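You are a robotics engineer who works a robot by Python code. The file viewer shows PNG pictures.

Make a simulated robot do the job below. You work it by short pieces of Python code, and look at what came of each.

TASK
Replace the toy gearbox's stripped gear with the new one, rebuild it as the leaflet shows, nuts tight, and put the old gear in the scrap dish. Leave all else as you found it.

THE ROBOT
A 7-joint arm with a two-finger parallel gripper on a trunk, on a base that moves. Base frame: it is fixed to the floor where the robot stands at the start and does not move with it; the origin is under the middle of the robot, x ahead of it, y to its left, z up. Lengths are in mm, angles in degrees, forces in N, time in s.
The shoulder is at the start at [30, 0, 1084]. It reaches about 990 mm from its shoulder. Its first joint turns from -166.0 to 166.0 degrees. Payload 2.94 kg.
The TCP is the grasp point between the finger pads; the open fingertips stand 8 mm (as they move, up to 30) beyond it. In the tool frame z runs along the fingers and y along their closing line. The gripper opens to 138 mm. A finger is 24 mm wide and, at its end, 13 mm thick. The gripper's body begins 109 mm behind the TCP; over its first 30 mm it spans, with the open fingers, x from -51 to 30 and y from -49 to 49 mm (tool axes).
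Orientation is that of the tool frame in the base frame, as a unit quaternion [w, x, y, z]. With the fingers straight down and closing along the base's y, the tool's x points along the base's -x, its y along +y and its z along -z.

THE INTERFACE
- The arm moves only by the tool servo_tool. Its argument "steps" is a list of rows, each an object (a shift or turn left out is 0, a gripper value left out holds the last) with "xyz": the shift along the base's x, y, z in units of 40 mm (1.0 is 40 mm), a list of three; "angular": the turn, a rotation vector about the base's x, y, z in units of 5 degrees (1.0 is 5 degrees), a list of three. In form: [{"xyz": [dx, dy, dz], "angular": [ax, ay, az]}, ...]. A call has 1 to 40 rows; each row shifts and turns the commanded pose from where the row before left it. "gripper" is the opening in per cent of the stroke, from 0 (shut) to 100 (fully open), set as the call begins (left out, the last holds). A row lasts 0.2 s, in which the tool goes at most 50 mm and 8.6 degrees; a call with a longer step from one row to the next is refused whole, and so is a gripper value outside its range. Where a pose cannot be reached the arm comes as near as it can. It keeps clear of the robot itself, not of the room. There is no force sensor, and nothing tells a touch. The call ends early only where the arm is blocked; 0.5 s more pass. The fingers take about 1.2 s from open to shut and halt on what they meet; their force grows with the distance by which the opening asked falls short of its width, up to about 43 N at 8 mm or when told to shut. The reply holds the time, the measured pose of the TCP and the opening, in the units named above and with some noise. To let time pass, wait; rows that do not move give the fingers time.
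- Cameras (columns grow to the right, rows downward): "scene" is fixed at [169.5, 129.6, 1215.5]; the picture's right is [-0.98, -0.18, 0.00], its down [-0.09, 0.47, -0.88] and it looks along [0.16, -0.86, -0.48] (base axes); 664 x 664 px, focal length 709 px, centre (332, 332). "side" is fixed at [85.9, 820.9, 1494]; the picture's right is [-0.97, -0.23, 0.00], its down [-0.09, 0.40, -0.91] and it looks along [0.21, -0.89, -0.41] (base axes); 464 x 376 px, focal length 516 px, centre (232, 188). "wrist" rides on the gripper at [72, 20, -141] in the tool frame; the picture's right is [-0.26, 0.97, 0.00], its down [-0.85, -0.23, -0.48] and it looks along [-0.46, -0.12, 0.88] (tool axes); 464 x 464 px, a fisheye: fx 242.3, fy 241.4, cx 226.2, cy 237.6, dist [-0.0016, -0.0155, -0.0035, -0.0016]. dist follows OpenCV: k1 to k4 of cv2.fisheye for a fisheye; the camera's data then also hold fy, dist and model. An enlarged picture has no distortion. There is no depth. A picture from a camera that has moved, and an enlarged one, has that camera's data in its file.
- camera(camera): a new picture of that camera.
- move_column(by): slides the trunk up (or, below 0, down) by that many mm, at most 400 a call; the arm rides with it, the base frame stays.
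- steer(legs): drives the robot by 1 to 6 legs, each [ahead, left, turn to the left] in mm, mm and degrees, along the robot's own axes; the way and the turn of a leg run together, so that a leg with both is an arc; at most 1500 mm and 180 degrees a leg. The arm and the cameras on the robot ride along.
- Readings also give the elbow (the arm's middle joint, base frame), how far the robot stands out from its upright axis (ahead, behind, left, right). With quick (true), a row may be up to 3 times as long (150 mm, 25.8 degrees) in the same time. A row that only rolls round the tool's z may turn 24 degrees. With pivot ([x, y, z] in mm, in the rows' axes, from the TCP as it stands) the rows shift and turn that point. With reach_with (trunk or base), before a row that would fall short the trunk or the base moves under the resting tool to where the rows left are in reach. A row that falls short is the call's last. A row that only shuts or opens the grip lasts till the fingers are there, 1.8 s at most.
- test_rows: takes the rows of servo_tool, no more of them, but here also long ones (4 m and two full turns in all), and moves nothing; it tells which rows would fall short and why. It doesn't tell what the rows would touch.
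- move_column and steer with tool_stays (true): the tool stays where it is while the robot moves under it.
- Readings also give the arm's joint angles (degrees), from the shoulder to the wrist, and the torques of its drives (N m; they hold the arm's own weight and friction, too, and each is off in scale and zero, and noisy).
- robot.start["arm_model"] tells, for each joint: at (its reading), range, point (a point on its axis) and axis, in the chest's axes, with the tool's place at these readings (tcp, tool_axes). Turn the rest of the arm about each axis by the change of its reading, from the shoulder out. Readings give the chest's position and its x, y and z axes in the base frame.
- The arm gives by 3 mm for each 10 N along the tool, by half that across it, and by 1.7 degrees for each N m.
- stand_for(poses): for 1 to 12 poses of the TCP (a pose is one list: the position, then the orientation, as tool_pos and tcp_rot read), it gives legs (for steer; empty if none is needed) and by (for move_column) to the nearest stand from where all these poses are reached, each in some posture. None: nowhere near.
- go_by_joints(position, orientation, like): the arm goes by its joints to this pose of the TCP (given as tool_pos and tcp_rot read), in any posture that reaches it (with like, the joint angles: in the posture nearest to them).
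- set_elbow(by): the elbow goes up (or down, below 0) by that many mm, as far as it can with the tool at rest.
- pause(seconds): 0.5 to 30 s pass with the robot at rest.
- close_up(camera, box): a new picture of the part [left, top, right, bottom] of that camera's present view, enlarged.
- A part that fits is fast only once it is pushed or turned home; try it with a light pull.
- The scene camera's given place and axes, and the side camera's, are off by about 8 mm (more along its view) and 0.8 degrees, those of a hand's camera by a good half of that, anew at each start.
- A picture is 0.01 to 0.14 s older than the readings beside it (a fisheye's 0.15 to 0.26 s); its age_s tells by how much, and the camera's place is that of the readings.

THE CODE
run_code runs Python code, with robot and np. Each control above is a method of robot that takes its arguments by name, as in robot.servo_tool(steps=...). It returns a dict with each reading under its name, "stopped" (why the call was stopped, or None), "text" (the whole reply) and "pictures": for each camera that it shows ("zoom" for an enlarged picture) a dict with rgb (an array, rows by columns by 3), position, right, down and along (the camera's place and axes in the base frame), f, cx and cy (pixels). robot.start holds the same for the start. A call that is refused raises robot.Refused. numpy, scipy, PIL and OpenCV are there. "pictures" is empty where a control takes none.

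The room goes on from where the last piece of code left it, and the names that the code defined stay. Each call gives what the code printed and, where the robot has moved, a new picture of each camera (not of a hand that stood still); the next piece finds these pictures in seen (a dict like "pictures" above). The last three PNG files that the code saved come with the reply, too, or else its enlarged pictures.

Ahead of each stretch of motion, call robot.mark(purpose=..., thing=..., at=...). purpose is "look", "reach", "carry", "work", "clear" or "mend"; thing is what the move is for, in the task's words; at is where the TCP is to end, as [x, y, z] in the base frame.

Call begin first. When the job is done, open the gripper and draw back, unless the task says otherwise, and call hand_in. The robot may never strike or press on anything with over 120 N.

Request:
begin()

```text
The code runs in /workdir/runs/start0.
time_s: 0.0
tool_pos: [43.0, -442.8, 951.6]
tcp_rot: [0.0, 0.0, 1.0, 0.001]
gripper_width: 137.8
joint angles: [86.1, 18.5, -2.5, 109.9, 1.0, 51.6, -89.1]
joint torques: [-0.54, -14.7, 0.96, -6.37, 0.01, -0.14, -0.05]
elbow: [39.0, -148.7, 1412.6]
trunk travel left (down, up): [-304.0, 150.0]
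robot x, y, heading: [-1.0, 1.2, 0.0]
stands out: [283.0, 283.0, 283.0, 535.0]
chest position: [-0.9, -0.3, 1084.4]
chest axes: [[1.0, 0.0, 0.0], [0.0, 1.0, 0.0], [0.0, 0.0, 1.0]]
at 0 s; pictures: scene, wrist, side
```

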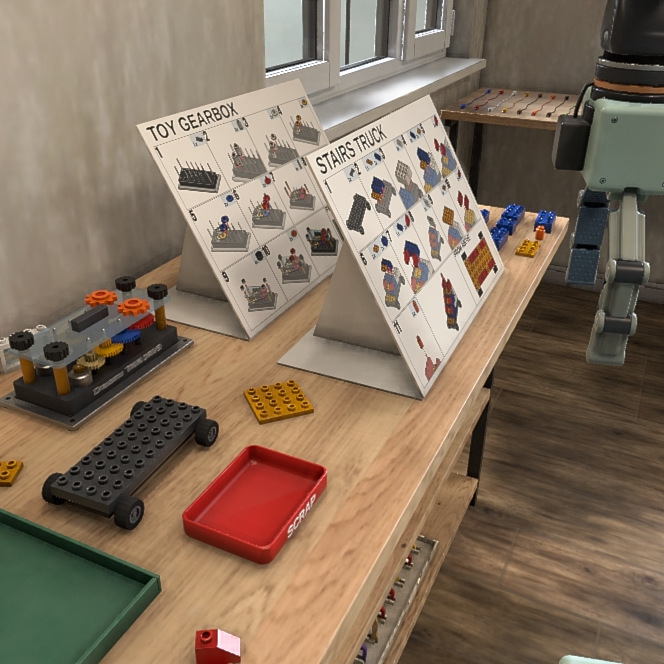

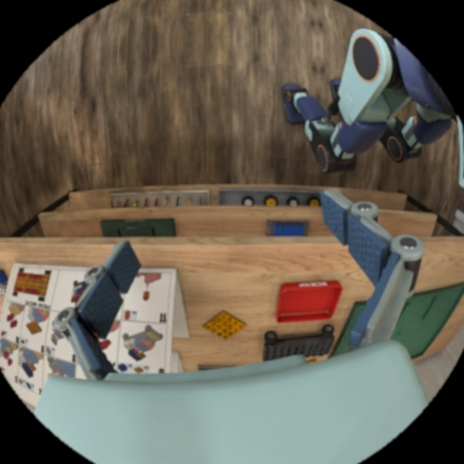

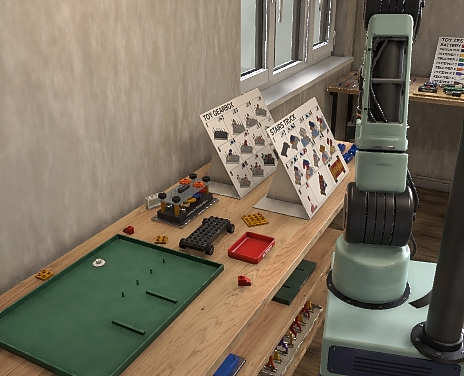

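```python
import json
print({k:(v if k not in('pictures','text') else '..') for k,v in robot.start.items()})
for c,p in robot.start['pictures'].items():
    print(c,{k:(v if k!='rgb' else v.shape) for k,v in p.items()})
from PIL import Image
def zoom(cam,box,name):
    r=robot.close_up(camera=cam,box=box)
    p=r['pictures']['zoom']
    Image.fromarray(p['rgb']).save(name)
    print(name,p['rgb'].shape,p['f'],p['cx'],p['cy'])
    return p
z1=zoom('scene',[130,70,360,345],'z1.png')
z2=zoom('scene',[0,250,200,450],'z2.png')
z3=zoom('side',[0,200,240,376],'z3.png')
```

```text
{'stopped': None, 'text': '..', 'time_s': 0.0, 'tool_pos': [43.0, -442.8, 951.6], 'tcp_rot': [0.0, 0.0, 1.0, 0.001], 'gripper_width': 137.8, 'joint angles': [86.1, 18.5, -2.5, 109.9, 1.0, 51.6, -89.1], 'joint torques': [-0.54, -14.7, 0.96, -6.37, 0.01, -0.14, -0.05], 'elbow': [39.0, -148.7, 1412.6], 'trunk travel left (down, up)': [-304.0, 150.0], 'robot x, y, heading': [-1.0, 1.2, 0.0], 'stands out': [283.0, 283.0, 283.0, 535.0], 'chest position': [-0.9, -0.3, 1084.4], 'chest axes': [[1.0, 0.0, 0.0], [0.0, 1.0, 0.0], [0.0, 0.0, 1.0]], 'pictures': '..', 'arm_model': {'at': [86.12, 18.53, -2.47, 109.89, 1.0, 51.6, -89.08], 'range': [[-164.0, 164.0], [-84.0, 118.0], [-147.0, 147.0], [2.0, 147.0], [-164.0, 164.0], [-115.0, 115.0], [-172.0, 172.0]], 'point': [[30.0, 0.0, -140.0], [30.0, 0.0, 0.0], [32.3, -34.3, 102.4], [38.5, -146.6, 330.5], [40.8, -255.6, 287.7], [43.8, -442.1, 139.9], [43.8, -442.1, 69.9]], 'axis': [[0.0, 0.0, -1.0], [0.9977, 0.0677, 0.0], [0.0215, -0.3171, 0.9482], [0.9995, 0.0269, -0.0137], [0.0125, -0.7836, -0.6211], [0.9999, 0.016, -0.0001], [-0.0001, -0.0001, -1.0]], 'slides': [False, False, False, False, False, False, False], 'tcp': [43.8, -442.1, -132.1], 'tool_axes': [[-1.0, 0.0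, 0.0001], [0.0, 1.0, -0.0001], [-0.0001, -0.0001, -1.0]]}}
scene {'position': array([ 169.5,  129.6, 1215.5]), 'right': array([-0.9831, -0.1833,  0.    ]), 'down': array([-0.0881,  0.4727, -0.8768]), 'along': array([ 0.1607, -0.862 , -0.4808]), 'f': 709.1, 'cx': 332.0, 'cy': 332.0, 'age_s': 0.122, 'rgb': (664, 664, 3)}
wrist {'position': array([ -28.4, -422.4, 1093.1]), 'right': array([ 2.615e-01,  9.652e-01, -3.000e-04]), 'down': array([ 0.848 , -0.2296,  0.4776]), 'along': array([ 0.4609, -0.1251, -0.8786]), 'f': 242.3, 'cx': 226.2, 'cy': 237.6, 'fy': 241.4, 'dist': array([-0.0016, -0.0155, -0.0035, -0.0016]), 'model': 'fisheye', 'age_s': 0.224, 'rgb': (464, 464, 3)}
side {'position': array([  85.9,  820.9, 1494. ]), 'right': array([-0.9735, -0.2287,  0.    ]), 'down': array([-0.0939,  0.3995, -0.9119]), 'along': array([ 0.2086, -0.8877, -0.4104]), 'f': 516.5, 'cx': 232.0, 'cy': 188.0, 'age_s': 0.099, 'rgb': (376, 464, 3)}
z1.png (664, 664, 3) 1712.2 542.1 632.6
z2.png (664, 664, 3) 2354.2 1102.2 272.2
z3.png (376, 464, 3) 998.6 448.5 12.5
at 0 s; pictures: z1.png, z2.png, z3.png
```

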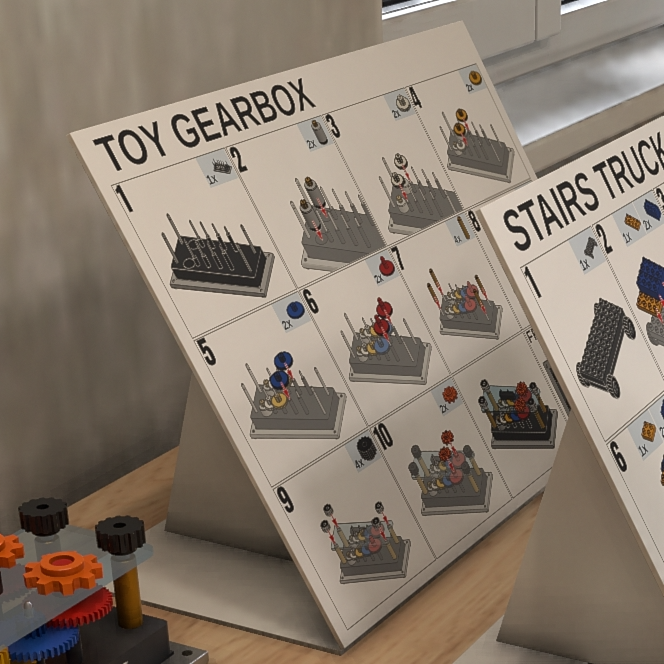

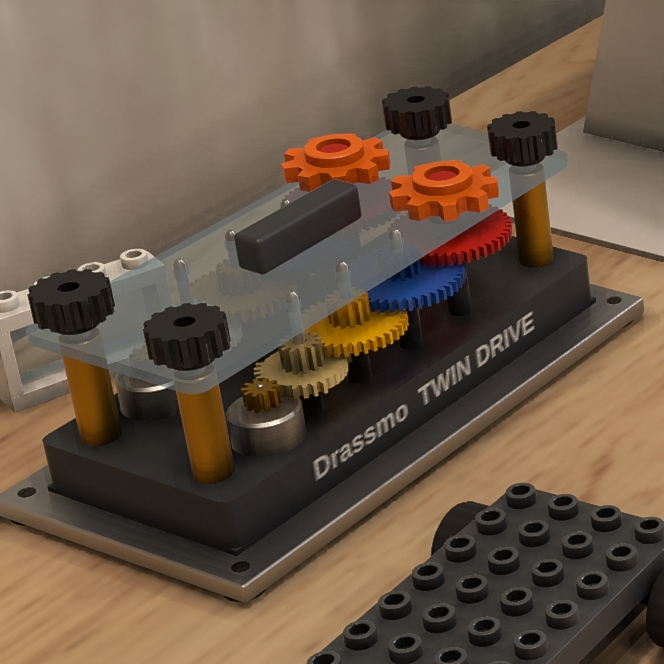

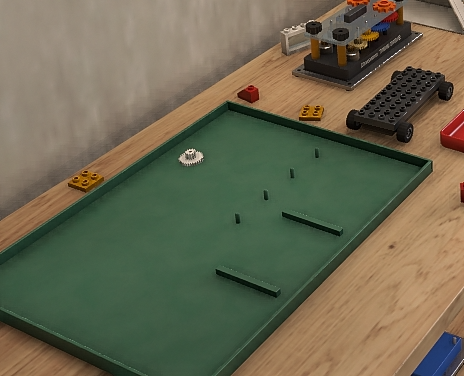

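```python
z=zoom('scene',[150,110,270,230],'z1.png')
z=zoom('scene',[230,85,345,200],'z2.png')
z=zoom('scene',[190,170,305,285],'z3.png')
```

```text
z1.png (664, 664, 3) 3923.7 1007.1 1228.4
z2.png (664, 664, 3) 4094.3 588.9 1426.2
z3.png (664, 664, 3) 4094.3 819.9 935.4
at 0 s; pictures: z1.png, z2.png, z3.png
```

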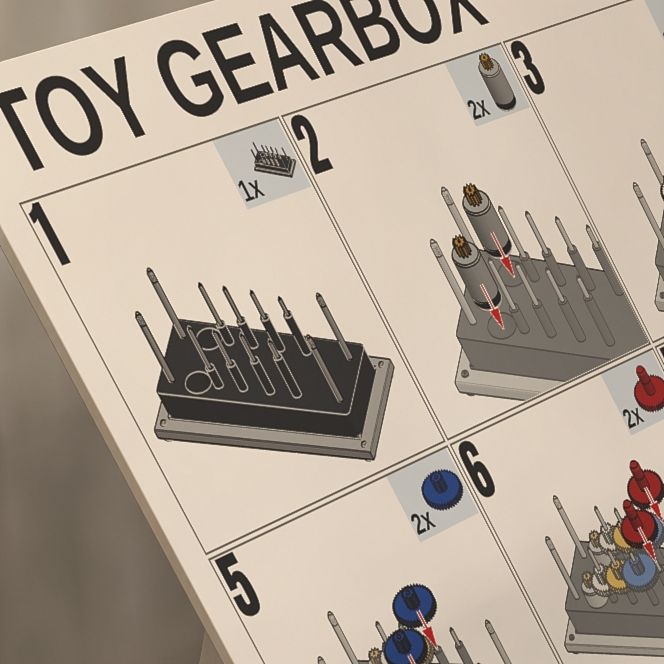

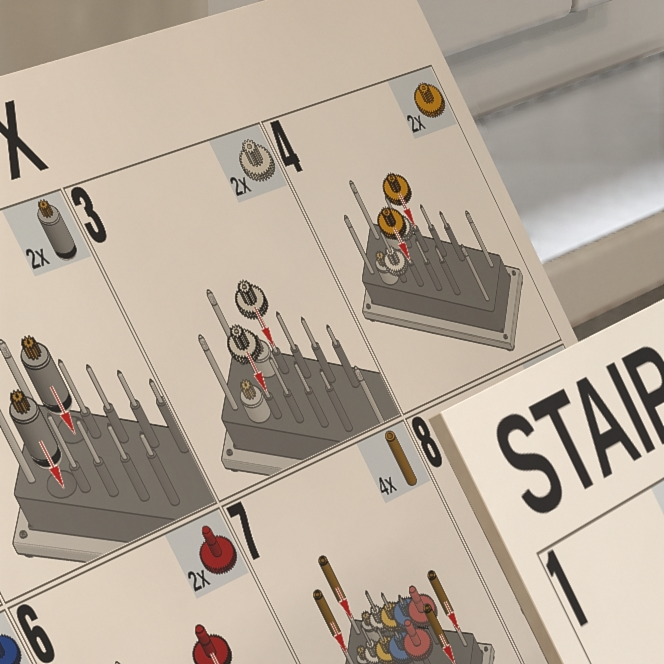

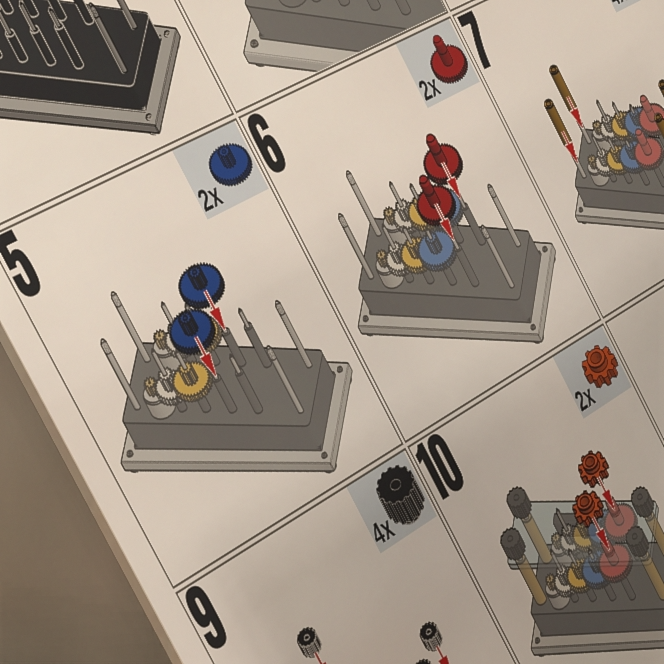

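```python
z=zoom('scene',[240,170,351,281],'z1.png')
z=zoom('scene',[220,225,331,336],'z2.png')
z=zoom('scene',[50,295,161,406],'z3.png')
```

```text
z1.png (664, 664, 3) 4241.9 550.3 969.1
z2.png (664, 664, 3) 4241.9 670.0 640.1
z3.png (664, 664, 3) 4241.9 1686.9 221.3
at 0 s; pictures: z1.png, z2.png, z3.png
```

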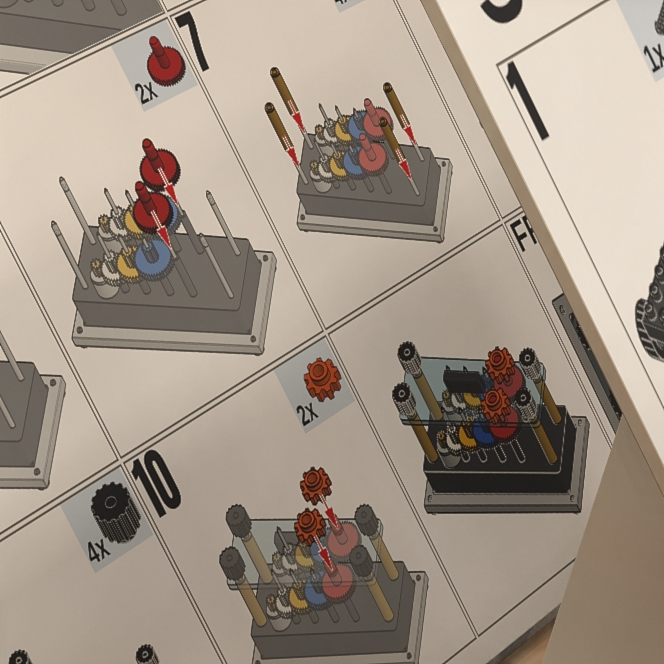

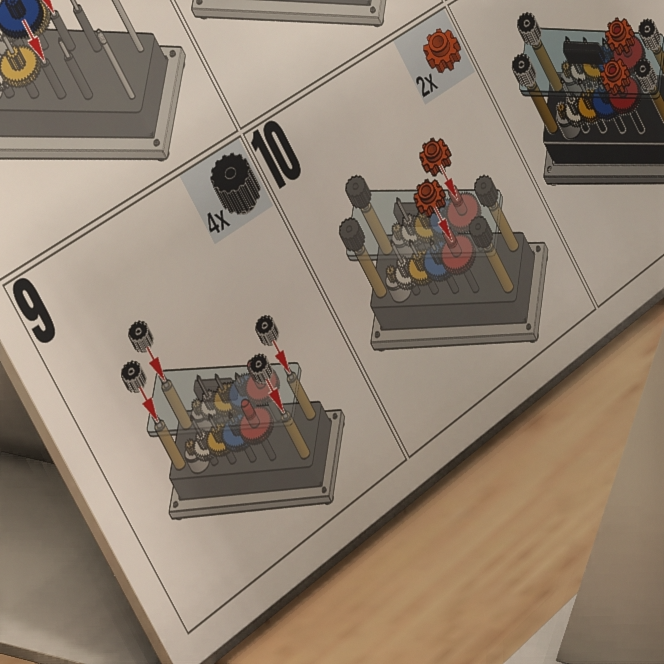

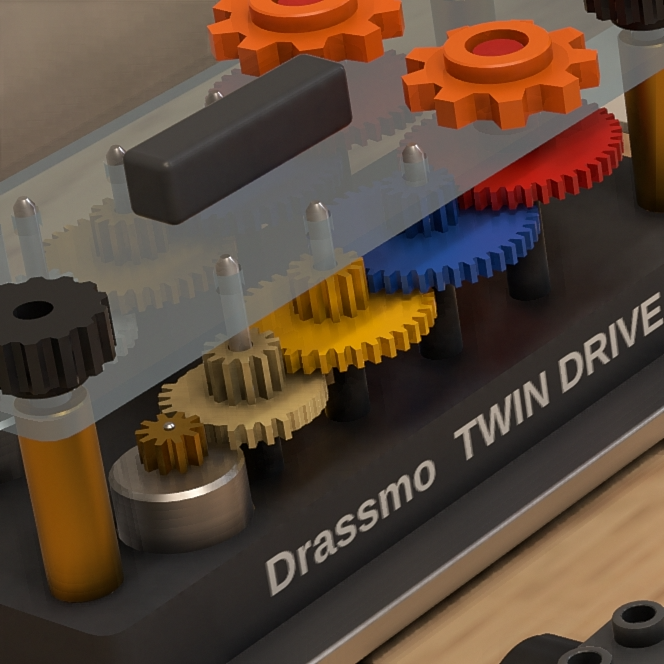

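```python
zs1=zoom('side',[145,165,225,230],'z1.png')
zs2=zoom('side',[80,230,200,327],'z2.png')
zs3=zoom('side',[80,245,158,308],'z3.png')
```

```text
z1.png (376, 464, 3) 2987.9 503.9 133.0
z2.png (376, 464, 3) 1997.2 587.7 -161.9
z3.png (376, 464, 3) 3072.7 904.2 -338.5
at 0 s; pictures: z1.png, z2.png, z3.png
```

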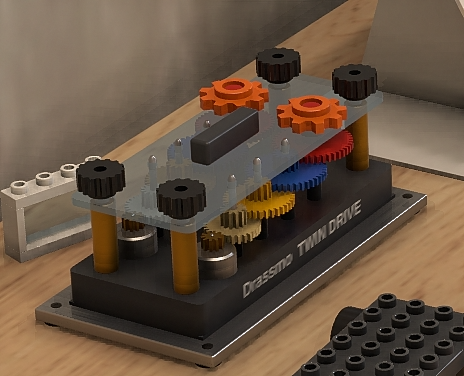

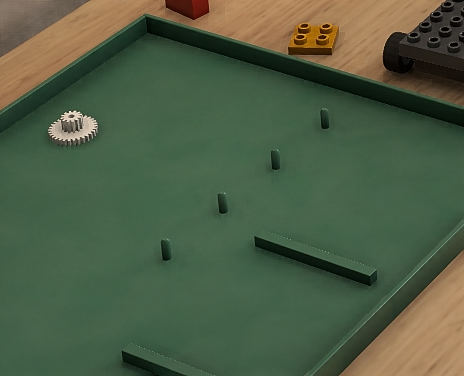

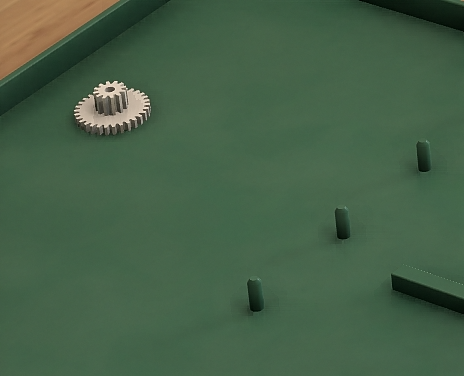

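```python
import cv2
def ray(p,u,v):
    if p.get('model')=='fisheye':
        K=np.array([[p['f'],0,p['cx']],[0,p['fy'],p['cy']],[0,0,1]])
        n=cv2.fisheye.undistortPoints(np.array([[[u,v]]],float),K,np.array(p['dist'],float))[0,0]
        x,y=n
    else:
        x=(u-p['cx'])/p['f']; y=(v-p['cy'])/p.get('fy',p['f'])
    d=np.array(p['right'])*x+np.array(p['down'])*y+np.array(p['along'])
    return np.array(p['position'],float),d/np.linalg.norm(d)
def proj(p,X):
    X=np.atleast_2d(np.array(X,float))-p['position']
    c=np.stack([X@p['right'],X@p['down'],X@p['along']],1)
    if p.get('model')=='fisheye':
        r=np.hypot(c[:,0],c[:,1]); th=np.arctan2(r,c[:,2]); k=p['dist']
        td=th*(1+k[0]*th**2+k[1]*th**4+k[2]*th**6+k[3]*th**8)
        return np.stack([p['cx']+p['f']*td*c[:,0]/r,p['cy']+p['fy']*td*c[:,1]/r],1)
    return np.stack([p['cx']+p['f']*c[:,0]/c[:,2],p['cy']+p.get('fy',p['f'])*c[:,1]/c[:,2]],1)
def onz(p,u,v,z):
    o,d=ray(p,u,v); return o+d*(z-o[2])/d[2]
def tri(obs):
    A=np.zeros((3,3));b=np.zeros(3);R=[]
    for p,u,v in obs:
        o,d=ray(p,u,v);M=np.eye(3)-np.outer(d,d);A+=M;b+=M@o;R.append((o,M))
    X=np.linalg.solve(A,b)
    return X,[round(float(np.linalg.norm(M@(X-o))),2) for o,M in R]
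np.set_printoptions(precision=2,suppress=True,linewidth=150)
pts={'nutA(near,+y)':((186,322),(181,188)),'nutB(far,+y)':((70,286),(101,168)),'nutC(near,-y)':((521,125),(355,73)),'nutD(far,-y)':((415,99),(278,57)),
'sprN':((442,174),(314,104)),'sprF':((335,148),(235,86)),'hole near+y':((240,567),(207,347)),'hole far +y':((26,492),(56,305)),'hole near -y':((613,300),(416,195)),'pinW':((293,293),(233,175))}
for k,(a,b) in pts.items():
    print(k,*tri([(z2,*a),(zs1,*b)]))
S0=robot.start['pictures']
print('dish', tri([(S0['scene'],256,446),(S0['side'],247,232)]))
print('tray corner', tri([(S0['scene'],160,576),(S0['side'],224,265)]))
W=S0['wrist']
print('yellow plate',tri([(S0['scene'],278,398),(S0['side'],255,218),(W,225,324)]))
print('yellow plate',tri([(S0['scene'],278,398),(W,225,324)]))
```

```text
nutA(near,+y) [ 523.26 -379.91  892.09] [2.33, 2.33]
nutB(far,+y) [ 569.71 -397.36  889.43] [2.48, 2.48]
nutC(near,-y) [ 468.36 -487.77  909.3 ] [4.27, 4.27]
nutD(far,-y) [ 517.44 -516.03  901.49] [4.37, 4.37]
sprN [ 480.14 -455.56  906.05] [3.4, 3.4]
sprF [ 529.82 -483.49  898.02] [4.25, 4.25]
hole near+y [ 506.76 -357.38  824.17] [0.39, 0.39]
hole far +y [ 593.85 -387.78  819.61] [0.64, 0.64]
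hole near -y [ 429.18 -453.6   866.25] [0.79, 0.79]
pinW [ 507.04 -408.53  887.38] [2.5, 2.5]
dish (array([ 317.73, -327.03,  843.86]), [2.19, 2.19])
tray corner (array([ 348.76, -195.97,  823.22]), [5.16, 5.16])
yellow plate (array([ 340.38, -523.31,  768.9 ]), [14.65, 13.9, 5.98])
yellow plate (array([ 354.53, -529.45,  751.69]), [2.85, 2.85])
at 0 s; pictures: none, as the robot has not moved
```

```python
zw1=zoom('wrist',[190,240,350,400],'z1.png')
zsc=zoom('scene',[150,360,370,580],'z2.png')
zw2=zoom('wrist',[320,230,464,374],'z3.png')
print({k:v for k,v in zw1.items() if k!='rgb'})
```

```text
z1.png (464, 464, 3) 512.8 99.8 -5.2
z2.png (664, 664, 3) 2140.2 549.3 -84.5
z3.png (464, 464, 3) 211.4 10.4 10.4
{'position': array([ -28.4, -422.4, 1093.1]), 'right': array([ 0.26,  0.97, -0.  ]), 'down': array([ 0.85, -0.23,  0.48]), 'along': array([ 0.46, -0.13, -0.88]), 'f': 512.8, 'cx': 99.8, 'cy': -5.2, 'age_s': 0.224}
at 0 s; pictures: z1.png, z2.png, z3.png
```

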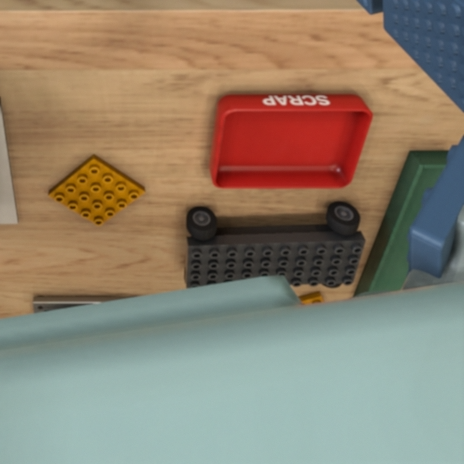

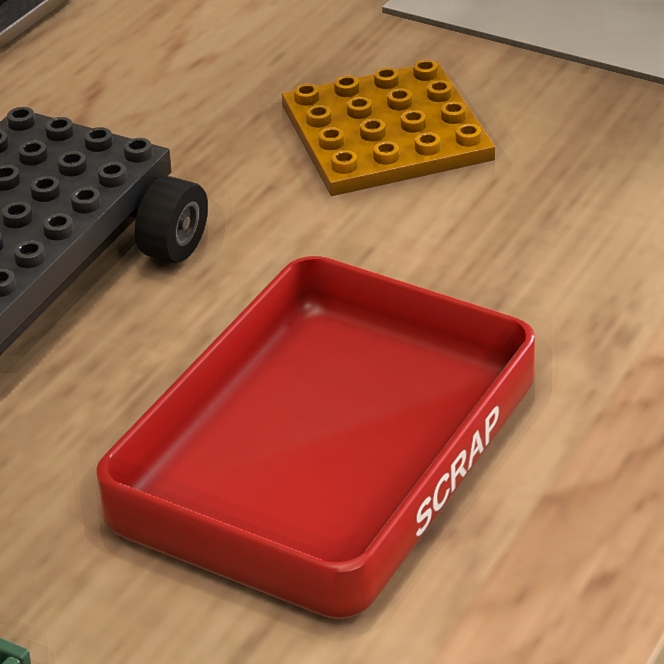

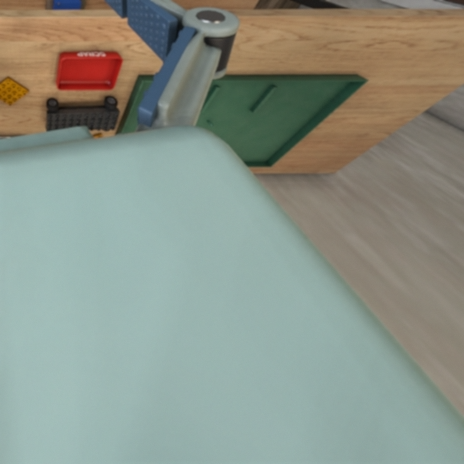

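```python
for a,b in [((495,148),(94,155)),((333,182),(145,190)),((283,95),(98,225)),((437,62),(49,193)),((310,257),(214,185)),((100,470),(349,185)),((352,568),(371,113)),((534,328),(221,112))]:
    print(*tri([(zsc,*a),(zw1,*b)]))
for z in (740,750,760):
  print(z)
  print(' edge',onz(S0['scene'],330,660,z),onz(S0['scene'],568,222,z), onz(zw1,0,10,z),onz(zw1,340,10,z),onz(S0['side'],330,225,z),onz(S0['side'],200,362,z))
  print(' tray',onz(S0['scene'],160,576,z+15),onz(S0['side'],224,265,z+15),onz(zw1,411,152,z+15))
  print(' gb holes',[onz(z2,*pts[k][0],z+8) for k in pts if 'hole' in k],[onz(zs1,*pts[k][1],z+8) for k in pts if 'hole' in k])
```

```text
[ 311.24 -520.08  750.84] [0.34, 0.34]
[ 364.44 -484.45  753.78] [0.0, 0.0]
[ 400.98 -540.39  752.32] [1.29, 1.29]
[ 346.75 -574.56  751.4 ] [0.3, 0.3]
[ 353.85 -420.03  770.75] [0.57, 0.57]
[ 382.49 -305.25  775.09] [1.21, 1.21]
[ 301.96 -284.28  773.69] [0.11, 0.11]
[ 273.7  -400.89  768.02] [0.47, 0.47]
740
 edge [ 235.33 -215.25  740.  ] [  -41.26 -1244.46   740.  ] [ 149.36 -553.02  740.  ] [ 220.12 -291.63  740.  ] [ 113.1  -609.48  740.  ] [335.22  44.47 740.  ]
 tray [ 386.56 -255.8   755.  ] [ 369.52 -294.47  755.  ] [ 377.65 -242.24  755.  ]
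 gb holes [array([ 572.98, -452.74,  748.  ]), array([ 669.59, -480.32,  748.  ]), array([ 515.92, -649.32,  748.  ])] [array([ 554.17, -490.66,  748.  ]), array([ 648.55, -517.4 ,  748.  ]), array([ 494.75, -695.49,  748.  ])]
750
 edge [ 233.95 -208.    750.  ] [  -36.83 -1215.57   750.  ] [ 144.32 -549.32  750.  ] [ 213.09 -295.33  750.  ] [ 112.74 -590.51  750.  ] [331.91  54.77 750.  ]
 tray [ 381.85 -247.43  765.  ] [ 365.68 -279.38  765.  ] [ 365.64 -247.56  765.  ]
 gb holes [array([ 564.35, -440.28,  758.  ]), array([ 658.9 , -467.27,  758.  ]), array([ 508.51, -632.66,  758.  ])] [array([ 547.89, -473.08,  758.  ]), array([ 641.01, -499.46,  758.  ]), array([ 489.27, -675.17,  758.  ])]
760
 edge [ 232.57 -200.75  760.  ] [  -32.4  -1186.67   760.  ] [ 139.29 -545.62  760.  ] [ 206.05 -299.03  760.  ] [ 112.38 -571.54  760.  ] [328.6   65.07 760.  ]
 tray [ 377.14 -239.06  775.  ] [ 361.84 -264.29  775.  ] [ 353.63 -252.89  775.  ]
 gb holes [array([ 555.72, -427.83,  768.  ]), array([ 648.2 , -454.23,  768.  ]), array([ 501.1, -616. ,  768. ])] [array([ 541.62, -455.5 ,  768.  ]), array([ 633.47, -481.52,  768.  ]), array([ 483.79, -654.84,  768.  ])]
at 0 s; pictures: none, as the robot has not moved
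```

```python
ZT=748
U=np.array([0.26,0.9656,0]);N=np.array([0.9656,-0.26,0])
def un(X): return np.array([X@U,X@N,X[2]])
sd=S0['side'];sc=S0['scene']
def show(n,X): print(n,X,'u,n,z',un(X))
for n,q in [('peg1',(325,127)),('peg2',(276,168)),('peg3',(223,212)),('peg4',(167,259)),('newgear',(73,133)),('rail1a',(256,246)),('rail1b',(373,284)),('rail2a',(124,361))]:
    show(n,onz(zs2,*q,ZT+3))
for n,q in [('traycorner far',(119,235)),('traycorner near',(224,265)),('rail2b',(144,335)),('trayleft',(-0,358))]:
    show(n,onz(sd,*q,ZT+10))
show('tray corner scene',onz(sc,160,576,ZT+18))
for n,q in [('gbleaf bottom near',(250,338)),('gbleaf base far',(165,318)),('truck bottom',(424,397)),('truck base far',(279,362))]:
    show(n,onz(sc,*q,ZT))
# leaflet top corner: same u as its bottom corner
def onplane(p,u,v,n,c):
    o,d=ray(p,u,v); return o+d*(c-o@n)/(d@n)
b=onz(sc,250,338,ZT); show('gb leaf top',onplane(sc,137,125,U,b@U))
b=onz(sc,424,397,ZT); show('truck leaf top',onplane(sc,306,155,U,b@U))
for k in pts:
    if 'hole' in k: show(k,onz(z2,*pts[k][0],ZT+8))
for h in (70,80,90):
  for k in pts:
    if 'hole' not in k: show(k+str(h),onz(z2,*pts[k][0],ZT+h))
zw=zoom('wrist',[260,10,464,214],'z1.png')
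```

```text
peg1 [ 528.52 -274.92  751.  ] u,n,z [-128.05  581.82  751.  ]
peg2 [ 542.83 -220.06  751.  ] u,n,z [-71.36 581.37 751.  ]
peg3 [ 557.42 -165.06  751.  ] u,n,z [-14.46 581.16 751.  ]
peg4 [ 571.56 -110.45  751.  ] u,n,z [ 41.95 580.62 751.  ]
newgear [ 693.36 -228.44  751.  ] u,n,z [-40.31 728.9  751.  ]
rail1a [ 523.13 -135.65  751.  ] u,n,z [  5.03 540.4  751.  ]
rail1b [ 439.6  -115.63  751.  ] u,n,z [  2.64 454.54 751.  ]
rail2a [555.22 -14.64 751.  ] u,n,z [130.22 539.93 751.  ]
traycorner far [ 702.05 -374.46  758.  ] u,n,z [-179.04  775.26  758.  ]
traycorner near [ 368.37 -289.94  758.  ] u,n,z [-184.19  431.08  758.  ]
rail2b [467.93  13.38 758.  ] u,n,z [134.58 448.35 758.  ]
trayleft [722.9 144.  758. ] u,n,z [327.   660.59 758.  ]
tray corner scene [ 381.38 -246.59  766.  ] u,n,z [-138.95  432.37  766.  ]
gbleaf bottom near [ 431.53 -671.69  748.  ] u,n,z [-536.39  591.32  748.  ]
gbleaf base far [ 566.88 -705.73  748.  ] u,n,z [-534.07  730.87  748.  ]
truck bottom [ 190.39 -572.23  748.  ] u,n,z [-503.04  332.62  748.  ]
truck base far [ 377.53 -618.1   748.  ] u,n,z [-498.68  525.25  748.  ]
gb leaf top [ 573.3  -709.87 1016.73] u,n,z [-536.39  738.14 1016.73]
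truck leaf top [ 336.05 -611.45 1016.06] u,n,z [-503.04  483.46 1016.06]
hole near+y [ 566.07 -442.78  756.  ] u,n,z [-280.37  661.72  756.  ]
hole far +y [ 661.03 -469.88  756.  ] u,n,z [-281.85  760.46  756.  ]
hole near -y [ 509.99 -635.99  756.  ] u,n,z [-481.51  657.8   756.  ]
nutA(near,+y)70 [ 600.5  -491.84  818.  ] u,n,z [-318.79  707.72  818.  ]
nutB(far,+y)70 [ 653.12 -507.51  818.  ] u,n,z [-320.24  762.61  818.  ]
nutC(near,-y)70 [ 551.08 -660.13  818.  ] u,n,z [-494.14  703.75  818.  ]
nutD(far,-y)70 [ 603.15 -675.6   818.  ] u,n,z [-495.54  758.06  818.  ]
sprN70 [ 563.28 -613.38  818.  ] u,n,z [-445.82  703.38  818.  ]
sprF70 [ 613.82 -627.09  818.  ] u,n,z [-445.92  755.75  818.  ]
pinW70 [ 574.56 -517.09  818.  ] u,n,z [-349.92  689.24  818.  ]
nutA(near,+y)80 [ 589.66 -476.21  828.  ] u,n,z [-306.51  693.19  828.  ]
nutB(far,+y)80 [ 640.96 -491.48  828.  ] u,n,z [-307.93  746.69  828.  ]
nutC(near,-y)80 [ 541.48 -640.26  828.  ] u,n,z [-477.45  689.32  828.  ]
nutD(far,-y)80 [ 592.24 -655.35  828.  ] u,n,z [-478.82  742.26  828.  ]
sprN80 [ 553.37 -594.69  828.  ] u,n,z [-430.35  688.96  828.  ]
sprF80 [ 602.64 -608.05  828.  ] u,n,z [-430.45  740.    828.  ]
pinW80 [ 564.37 -500.83  828.  ] u,n,z [-336.86  675.17  828.  ]
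nutA(near,+y)90 [ 578.82 -460.57  838.  ] u,n,z [-294.24  678.66  838.  ]
nutB(far,+y)90 [ 628.79 -475.45  838.  ] u,n,z [-295.61  730.78  838.  ]
nutC(near,-y)90 [ 531.88 -620.39  838.  ] u,n,z [-460.76  674.88  838.  ]
nutD(far,-y)90 [ 581.33 -635.09  838.  ] u,n,z [-462.1   726.46  838.  ]
sprN90 [ 543.47 -575.99  838.  ] u,n,z [-414.88  674.53  838.  ]
sprF90 [ 591.46 -589.02  838.  ] u,n,z [-414.97  724.26  838.  ]
pinW90 [ 554.18 -484.56  838.  ] u,n,z [-323.8  661.1  838. ]
z1.png (464, 464, 3) 226.8 -22.5 486.1
at 0 s; pictures: z1.png
```

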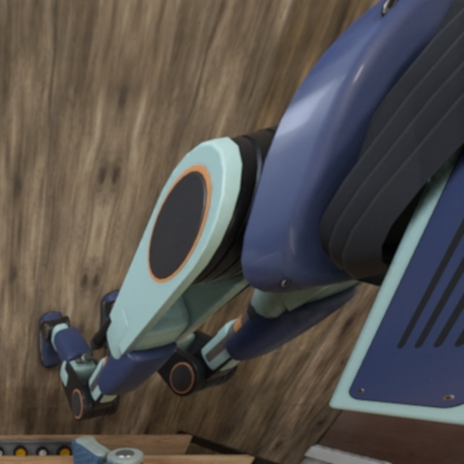

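```python
from scipy.spatial.transform import Rotation as Rot
def P(u,n,z): return U*u+N*n+np.array([0,0,z])
def Rdown(yaw):  # yaw: turn about base z from the start orientation
    return Rot.from_euler('z',yaw,degrees=True)*Rot.from_matrix(np.diag([-1.,1,-1]))
def q(R):
    x,y,z,w=R.as_quat(); return [float(w),float(x),float(y),float(z)]
def pose(X,yaw): return [float(a) for a in X]+q(Rdown(yaw))
gb=[pose(P(u,n,z),-15) for u in (-298,-467) for n in (736,) for z in (850,900)]
tr=[pose(P(0,729,785),-15),pose(P(110,497,800),-15),pose(P(-255,408,800),-15),pose(P(85,581,790),-15)]
for name,ps in [('gb',gb),('all',gb+tr),('tray',tr)]:
    r=robot.stand_for(poses=ps); print(name,r['text'])
```

```text
gb legs: None
by: None
all legs: None
by: None
tray legs: [[75.0, 0.0, 0.0]]
by: 0.0
at 0 s; pictures: scene, wrist, side
```

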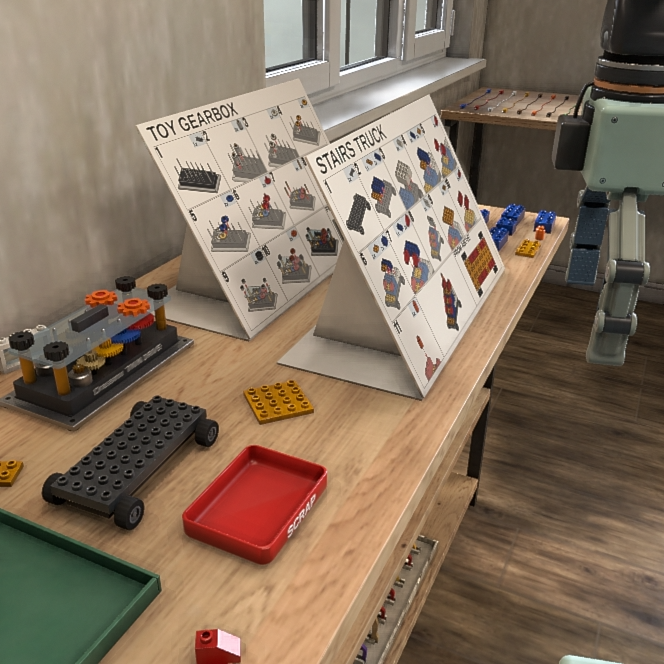

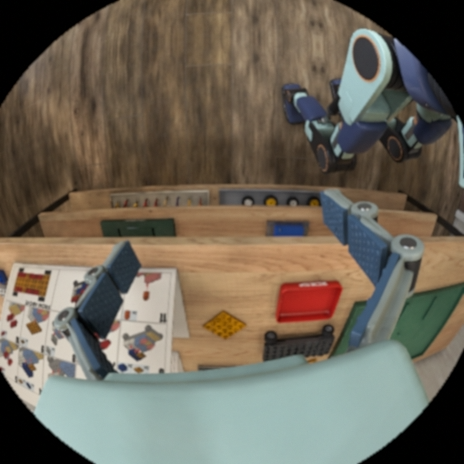

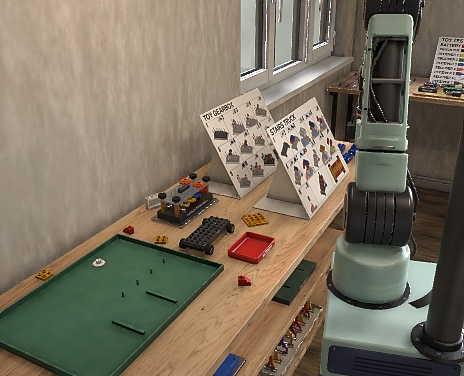

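```python
for u,n,z in [(-298,683,850),(-298,736,850),(-467,683,850),(-467,736,850),(-380,710,850),(0,729,785),(-100,736,850),(-200,736,850),(0,780,785),(0,820,785),(0,860,785),(0,900,785)]:
    r=robot.stand_for(poses=[pose(P(u,n,z),-15)]); print((u,n,z),r['text'].replace('\n',' '))
print(r.keys())
def rows_to(X0,R0,X1,R1,n=1):
    d=(np.array(X1)-X0)/n/40; a=(R1*R0.inv()).as_rotvec(degrees=True)/n/5
    return [{'xyz':d.tolist(),'angular':a.tolist()} for i in range(n)]
X0=np.array(robot.start['tool_pos']);R0=Rdown(0)
r=robot.test_rows(steps=rows_to(X0,R0,P(-380,710,900),Rdown(-15),1)); print(r['text'])
```

```text
(-298, 683, 850) legs: [[0.0, -225.0, 0.0]] by: 0.0
(-298, 736, 850) legs: [[0.0, -225.0, 0.0]] by: 0.0
(-467, 683, 850) legs: [[-75.0, -525.0, 0.0]] by: 0.0
(-467, 736, 850) legs: [[-75.0, -525.0, 0.0]] by: 0.0
(-380, 710, 850) legs: [[0.0, -225.0, 0.0]] by: 0.0
(0, 729, 785) legs: [[75.0, 0.0, 0.0]] by: 0.0
(-100, 736, 850) legs: [[75.0, 0.0, 0.0]] by: 0.0
(-200, 736, 850) legs: [[0.0, -225.0, 0.0]] by: 0.0
(0, 780, 785) legs: None by: None
(0, 820, 785) legs: None by: None
(0, 860, 785) legs: None by: None
(0, 900, 785) legs: None by: None
dict_keys(['stopped', 'text', 'legs', 'by', 'pictures'])
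would fall short: row 1 (row 1: the arm is stretched; short by 95.0 mm and 2.0 degrees; no clear posture reaches the last pose from here; it does with the base 200.0 mm ahead and 0.0 to the left; it does with the tool turned by [-26.0, -15.0, 0.0] degrees about the base axes; with reach_with the robot looks for a place from which the rows are in reach)
at 0 s; pictures: scene, wrist, side
```

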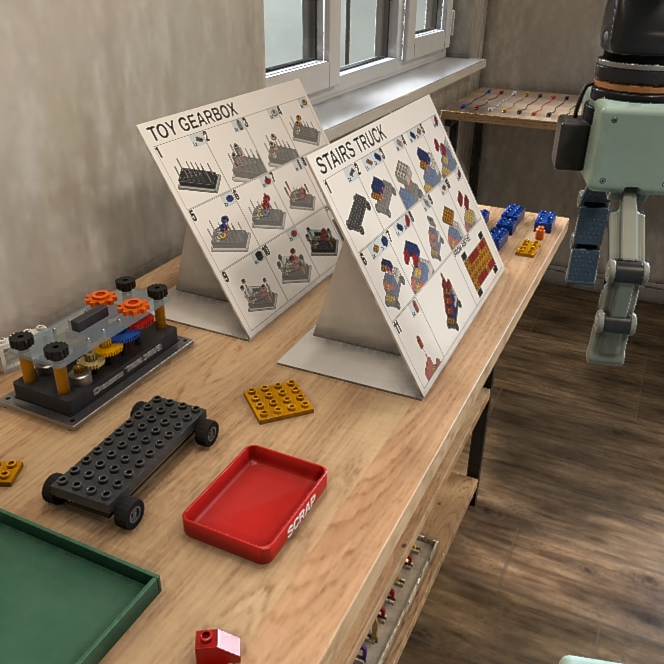

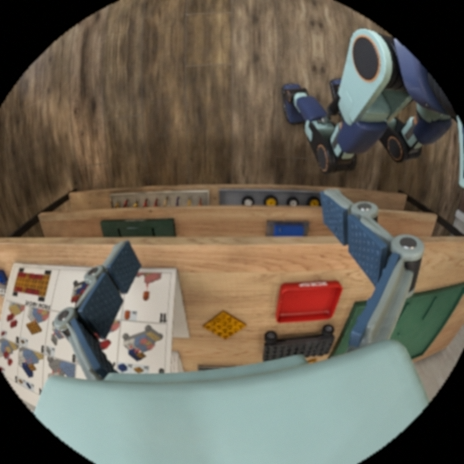

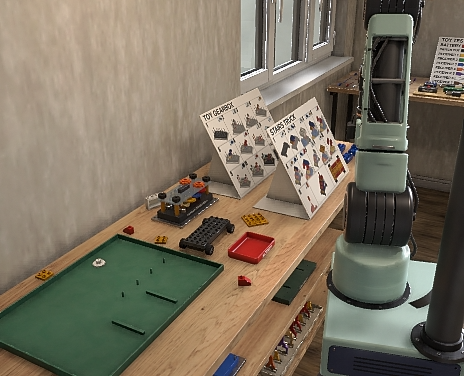

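```python
for z in (790,850,920):
  for d in (660,670,680,690,700,710):
    a=np.radians(-50); X=np.array([29+d*np.cos(a),d*np.sin(a),z])
    r=robot.test_rows(steps=rows_to(X0,R0,X,Rdown(-15),1)); print(z,d,r['text'][:110])
for n,px in [('footR',(52,330)),('footRtoe',(50,368)),('footL',(110,305))]:
    print(n,onz(zw,*px,30))
for z in (300,350,400,450,500):
    print(z,'kneeR',onz(zw,85,419,z),'kneeL',onz(zw,188,397,z))
for z in (250,300,350,450,500,550):
    print(z,'shelf1',un(onz(W,226,208,z)),'shelf2',un(onz(W,226,186,z)), un(onz(sc,470,425,z)), un(onz(sc,440,555,z)))
```

```text
790 660 every row is in reach
790 670 every row is in reach
790 680 every row is in reach
790 690 every row is in reach
790 700 every row is in reach
790 710 every row is in reach
850 660 every row is in reach
850 670 every row is in reach
850 680 every row is in reach
850 690 every row is in reach
850 700 every row is in reach
850 710 every row is in reach
920 660 every row is in reach
920 670 every row is in reach
920 680 every row is in reach
920 690 every row is in reach
920 700 every row is in reach
920 710 would fall short: row 1 (row 1: the arm is stretched; short by 4.0 mm and 0.0 degrees; the last pose is in rea
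footR [ -60.85 -114.25   30.  ]
footRtoe [  68.65 -136.68   30.  ]
footL [-81.93 102.44  30.  ]
300 kneeR [ 231.26 -111.14  300.  ] kneeL [247.09 217.83 300.  ]
350 kneeR [ 214.89 -130.77  350.  ] kneeL [229.72 177.46 350.  ]
400 kneeR [ 198.52 -150.39  400.  ] kneeL [212.36 137.1  400.  ]
450 kneeR [ 182.15 -170.01  450.  ] kneeL [194.99  96.74 450.  ]
500 kneeR [ 165.78 -189.64  500.  ] kneeL [177.62  56.38 500.  ]
250 shelf1 [-416.73  414.53  250.  ] shelf2 [-416.57  328.6   250.  ] [-1156.21   416.07   250.  ] [-749.8   355.31  250.  ]
300 shelf1 [-416.64  394.83  300.  ] shelf2 [-416.49  314.    300.  ] [-1087.57   401.26   300.  ] [-702.21  343.64  300.  ]
350 shelf1 [-416.55  375.14  350.  ] shelf2 [-416.42  299.4   350.  ] [-1018.93   386.44   350.  ] [-654.62  331.97  350.  ]
450 shelf1 [-416.38  335.74  450.  ] shelf2 [-416.26  270.2   450.  ] [-881.65  356.81  450.  ] [-559.43  308.63  450.  ]
500 shelf1 [-416.29  316.05  500.  ] shelf2 [-416.18  255.6   500.  ] [-813.01  341.99  500.  ] [-511.84  296.96  500.  ]
550 shelf1 [-416.2   296.35  550.  ] shelf2 [-416.1  241.   550. ] [-744.38  327.18  550.  ] [-464.25  285.29  550.  ]
at 0 s; pictures: scene, wrist, side
```

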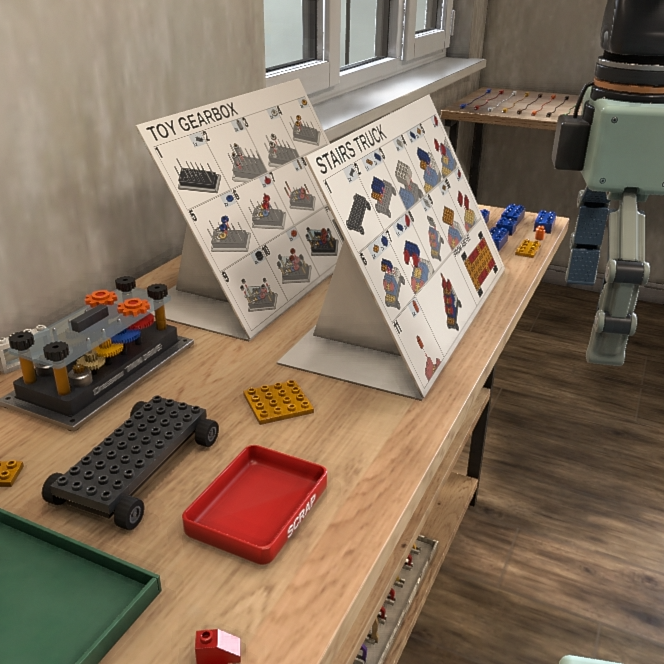

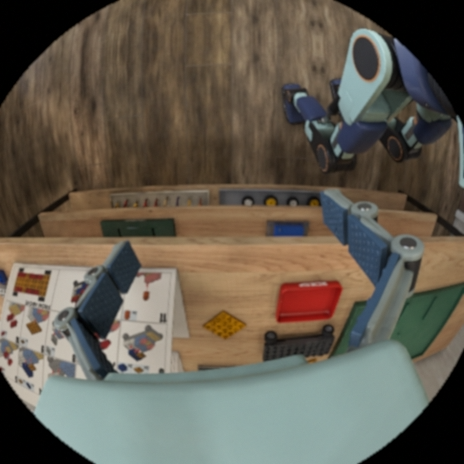

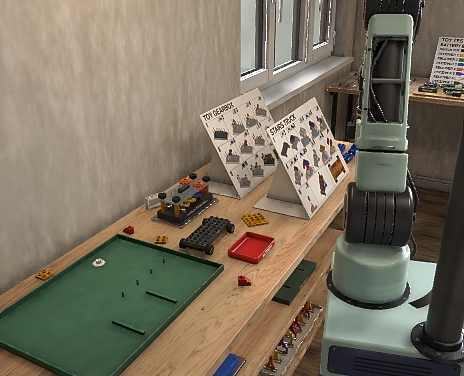

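```python
tgt=P(-250,80,0)[:2]-np.array([-1,1.2])
th=np.radians(-15)
c,s=np.cos(-th/2),np.sin(-th/2)
v=np.array([[c,-s],[s,c]])@tgt/(np.sin(th/2)/(th/2))
print(v)
robot.mark(purpose='reach',thing='toy gearbox',at=[-58,-702,952])
r=robot.steer(legs=[[float(v[0]),float(v[1]),-15.0]])
print(r['text'])
for c,p in r['pictures'].items(): print(c,p['position'],p['along'])
```

```text
[  47.65 -260.16]
time_s: 2.9
tool_pos: [-59.4, -700.6, 952.9]
tcp_rot: [0.0, 0.13, 0.991, -0.001]
gripper_width: 137.8
joint angles: [86.1, 18.5, -2.5, 109.9, 1.0, 51.6, -89.1]
joint torques: [-0.75, -15.45, 0.75, -6.15, 0.04, -0.17, -0.02]
elbow: [7.8, -410.7, 1414.8]
trunk travel left (down, up): [-304.0, 150.0]
robot x, y, heading: [15.8, -261.8, -15.0]
stands out: [283.0, 283.0, 283.0, 535.0]
chest position: [12.7, -260.5, 1084.0]
chest axes: [[0.9658, -0.2593, 0.0], [0.2593, 0.9658, -0.0002], [0.0, 0.0002, 1.0]]
at 3 s; pictures: scene, wrist, side
```

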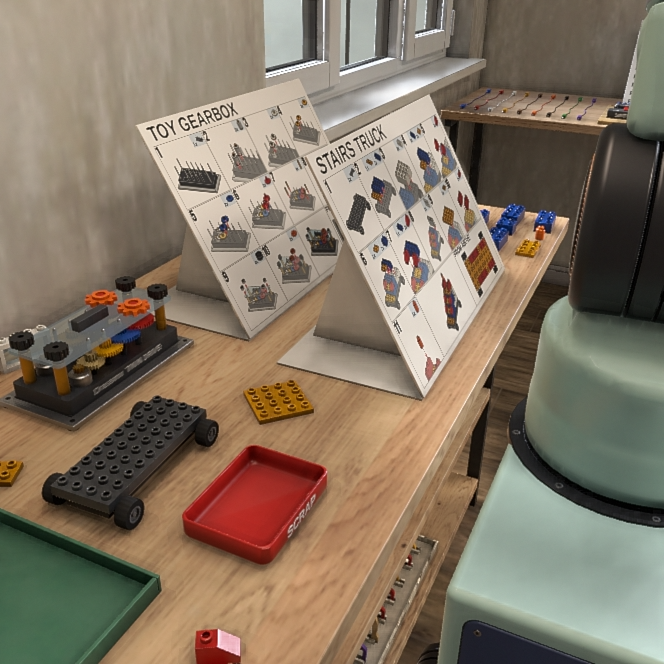

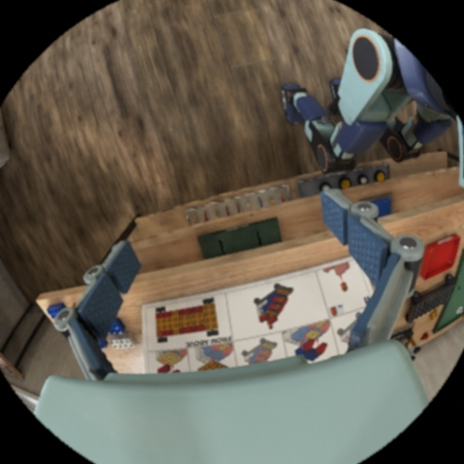

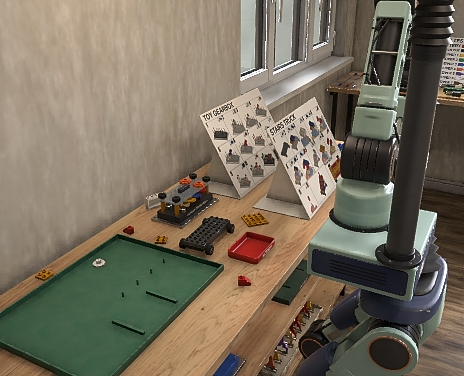

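```python
def Rq(qq): return Rot.from_quat([qq[1],qq[2],qq[3],qq[0]])
r=robot.camera(camera='wrist'); print(r.keys()); print(r['text'])
ps=[]
for i in range(8):
    r=robot.camera(camera='wrist'); p=r['pictures']['wrist']; ps.append(np.r_[p['position'],p['along']*1000,p['right']*1000])
print(np.array(ps))
r=robot.close_up(camera='wrist',box=[200,200,280,280]); print(r['text'],r.keys())
```

```text
dict_keys(['stopped', 'text', 'taken', 'pictures'])
taken
[[-124.4 -663.3 1093.1  411.9 -238.5 -879.4  502.8  864.4    1.1]
 [-124.4 -663.3 1093.1  411.9 -238.5 -879.4  502.8  864.4    1.1]
 [-124.4 -663.3 1093.1  411.9 -238.5 -879.4  502.8  864.4    1.1]
 [-124.4 -663.3 1093.1  411.9 -238.5 -879.4  502.8  864.4    1.1]
 [-124.4 -663.3 1093.1  411.9 -238.5 -879.4  502.8  864.4    1.1]
 [-124.4 -663.3 1093.1  411.9 -238.5 -879.4  502.8  864.4    1.1]
 [-124.4 -663.3 1093.1  411.9 -238.5 -879.4  502.8  864.4    1.1]
 [-124.4 -663.3 1093.1  411.9 -238.5 -879.4  502.8  864.4    1.1]]
5.63 times; it has an f, cx and cy of its own dict_keys(['stopped', 'text', '5.63 times; it has an f, cx and cy of its own', 'pictures'])
at 3 s; pictures: 066_zoom.png
```

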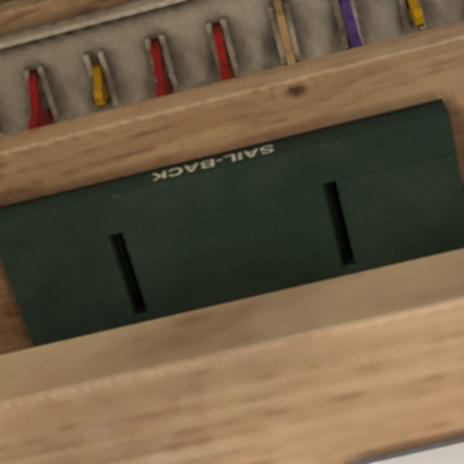

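```python
T=[]
for i in range(4):
    r=robot.pause(seconds=0.5); p=robot.camera(camera='wrist')['pictures']['wrist']
    print(r['tool_pos'],r['tcp_rot'],r['chest position'],r['gripper_width'],p['position'],p['along']*1000)
def camR(p): 
    M=np.stack([p['right'],p['down'],p['along']],1); return Rot.from_matrix(M)
# nominal camera-in-tool from the start picture
Rt0=Rot.from_matrix(np.array(robot.start['arm_model']['tool_axes']).T)
Rct=Rt0.inv()*camR(W)
tct=Rt0.inv().apply(W['position']-(np.array(robot.start['arm_model']['tcp'])+robot.start['chest position']))
print(Rct.as_matrix(),tct)
```

```text
[-59.4, -701.0, 952.8] [0.0, 0.13, 0.991, -0.001] [12.6, -260.9, 1084.0] 137.8 [-124.4 -663.7 1093. ] [ 411.8 -238.5 -879.5]
[-59.4, -701.0, 952.8] [0.0, 0.13, 0.991, -0.001] [12.6, -261.0, 1084.0] 137.8 [-124.4 -663.7 1093. ] [ 411.8 -238.6 -879.5]
[-59.4, -701.0, 952.8] [0.0, 0.13, 0.991, -0.001] [12.6, -261.0, 1084.0] 137.8 [-124.4 -663.7 1093. ] [ 411.8 -238.5 -879.5]
[-59.5, -701.0, 952.8] [0.0, 0.13, 0.991, -0.001] [12.6, -261.0, 1084.0] 137.8 [-124.4 -663.7 1093. ] [ 411.8 -238.5 -879.5]
[[-0.26 -0.85 -0.46]
 [ 0.97 -0.23 -0.13]
 [ 0.   -0.48  0.88]] [  71.31   19.99 -140.79]
at 5 s; pictures: scene, wrist, side
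```

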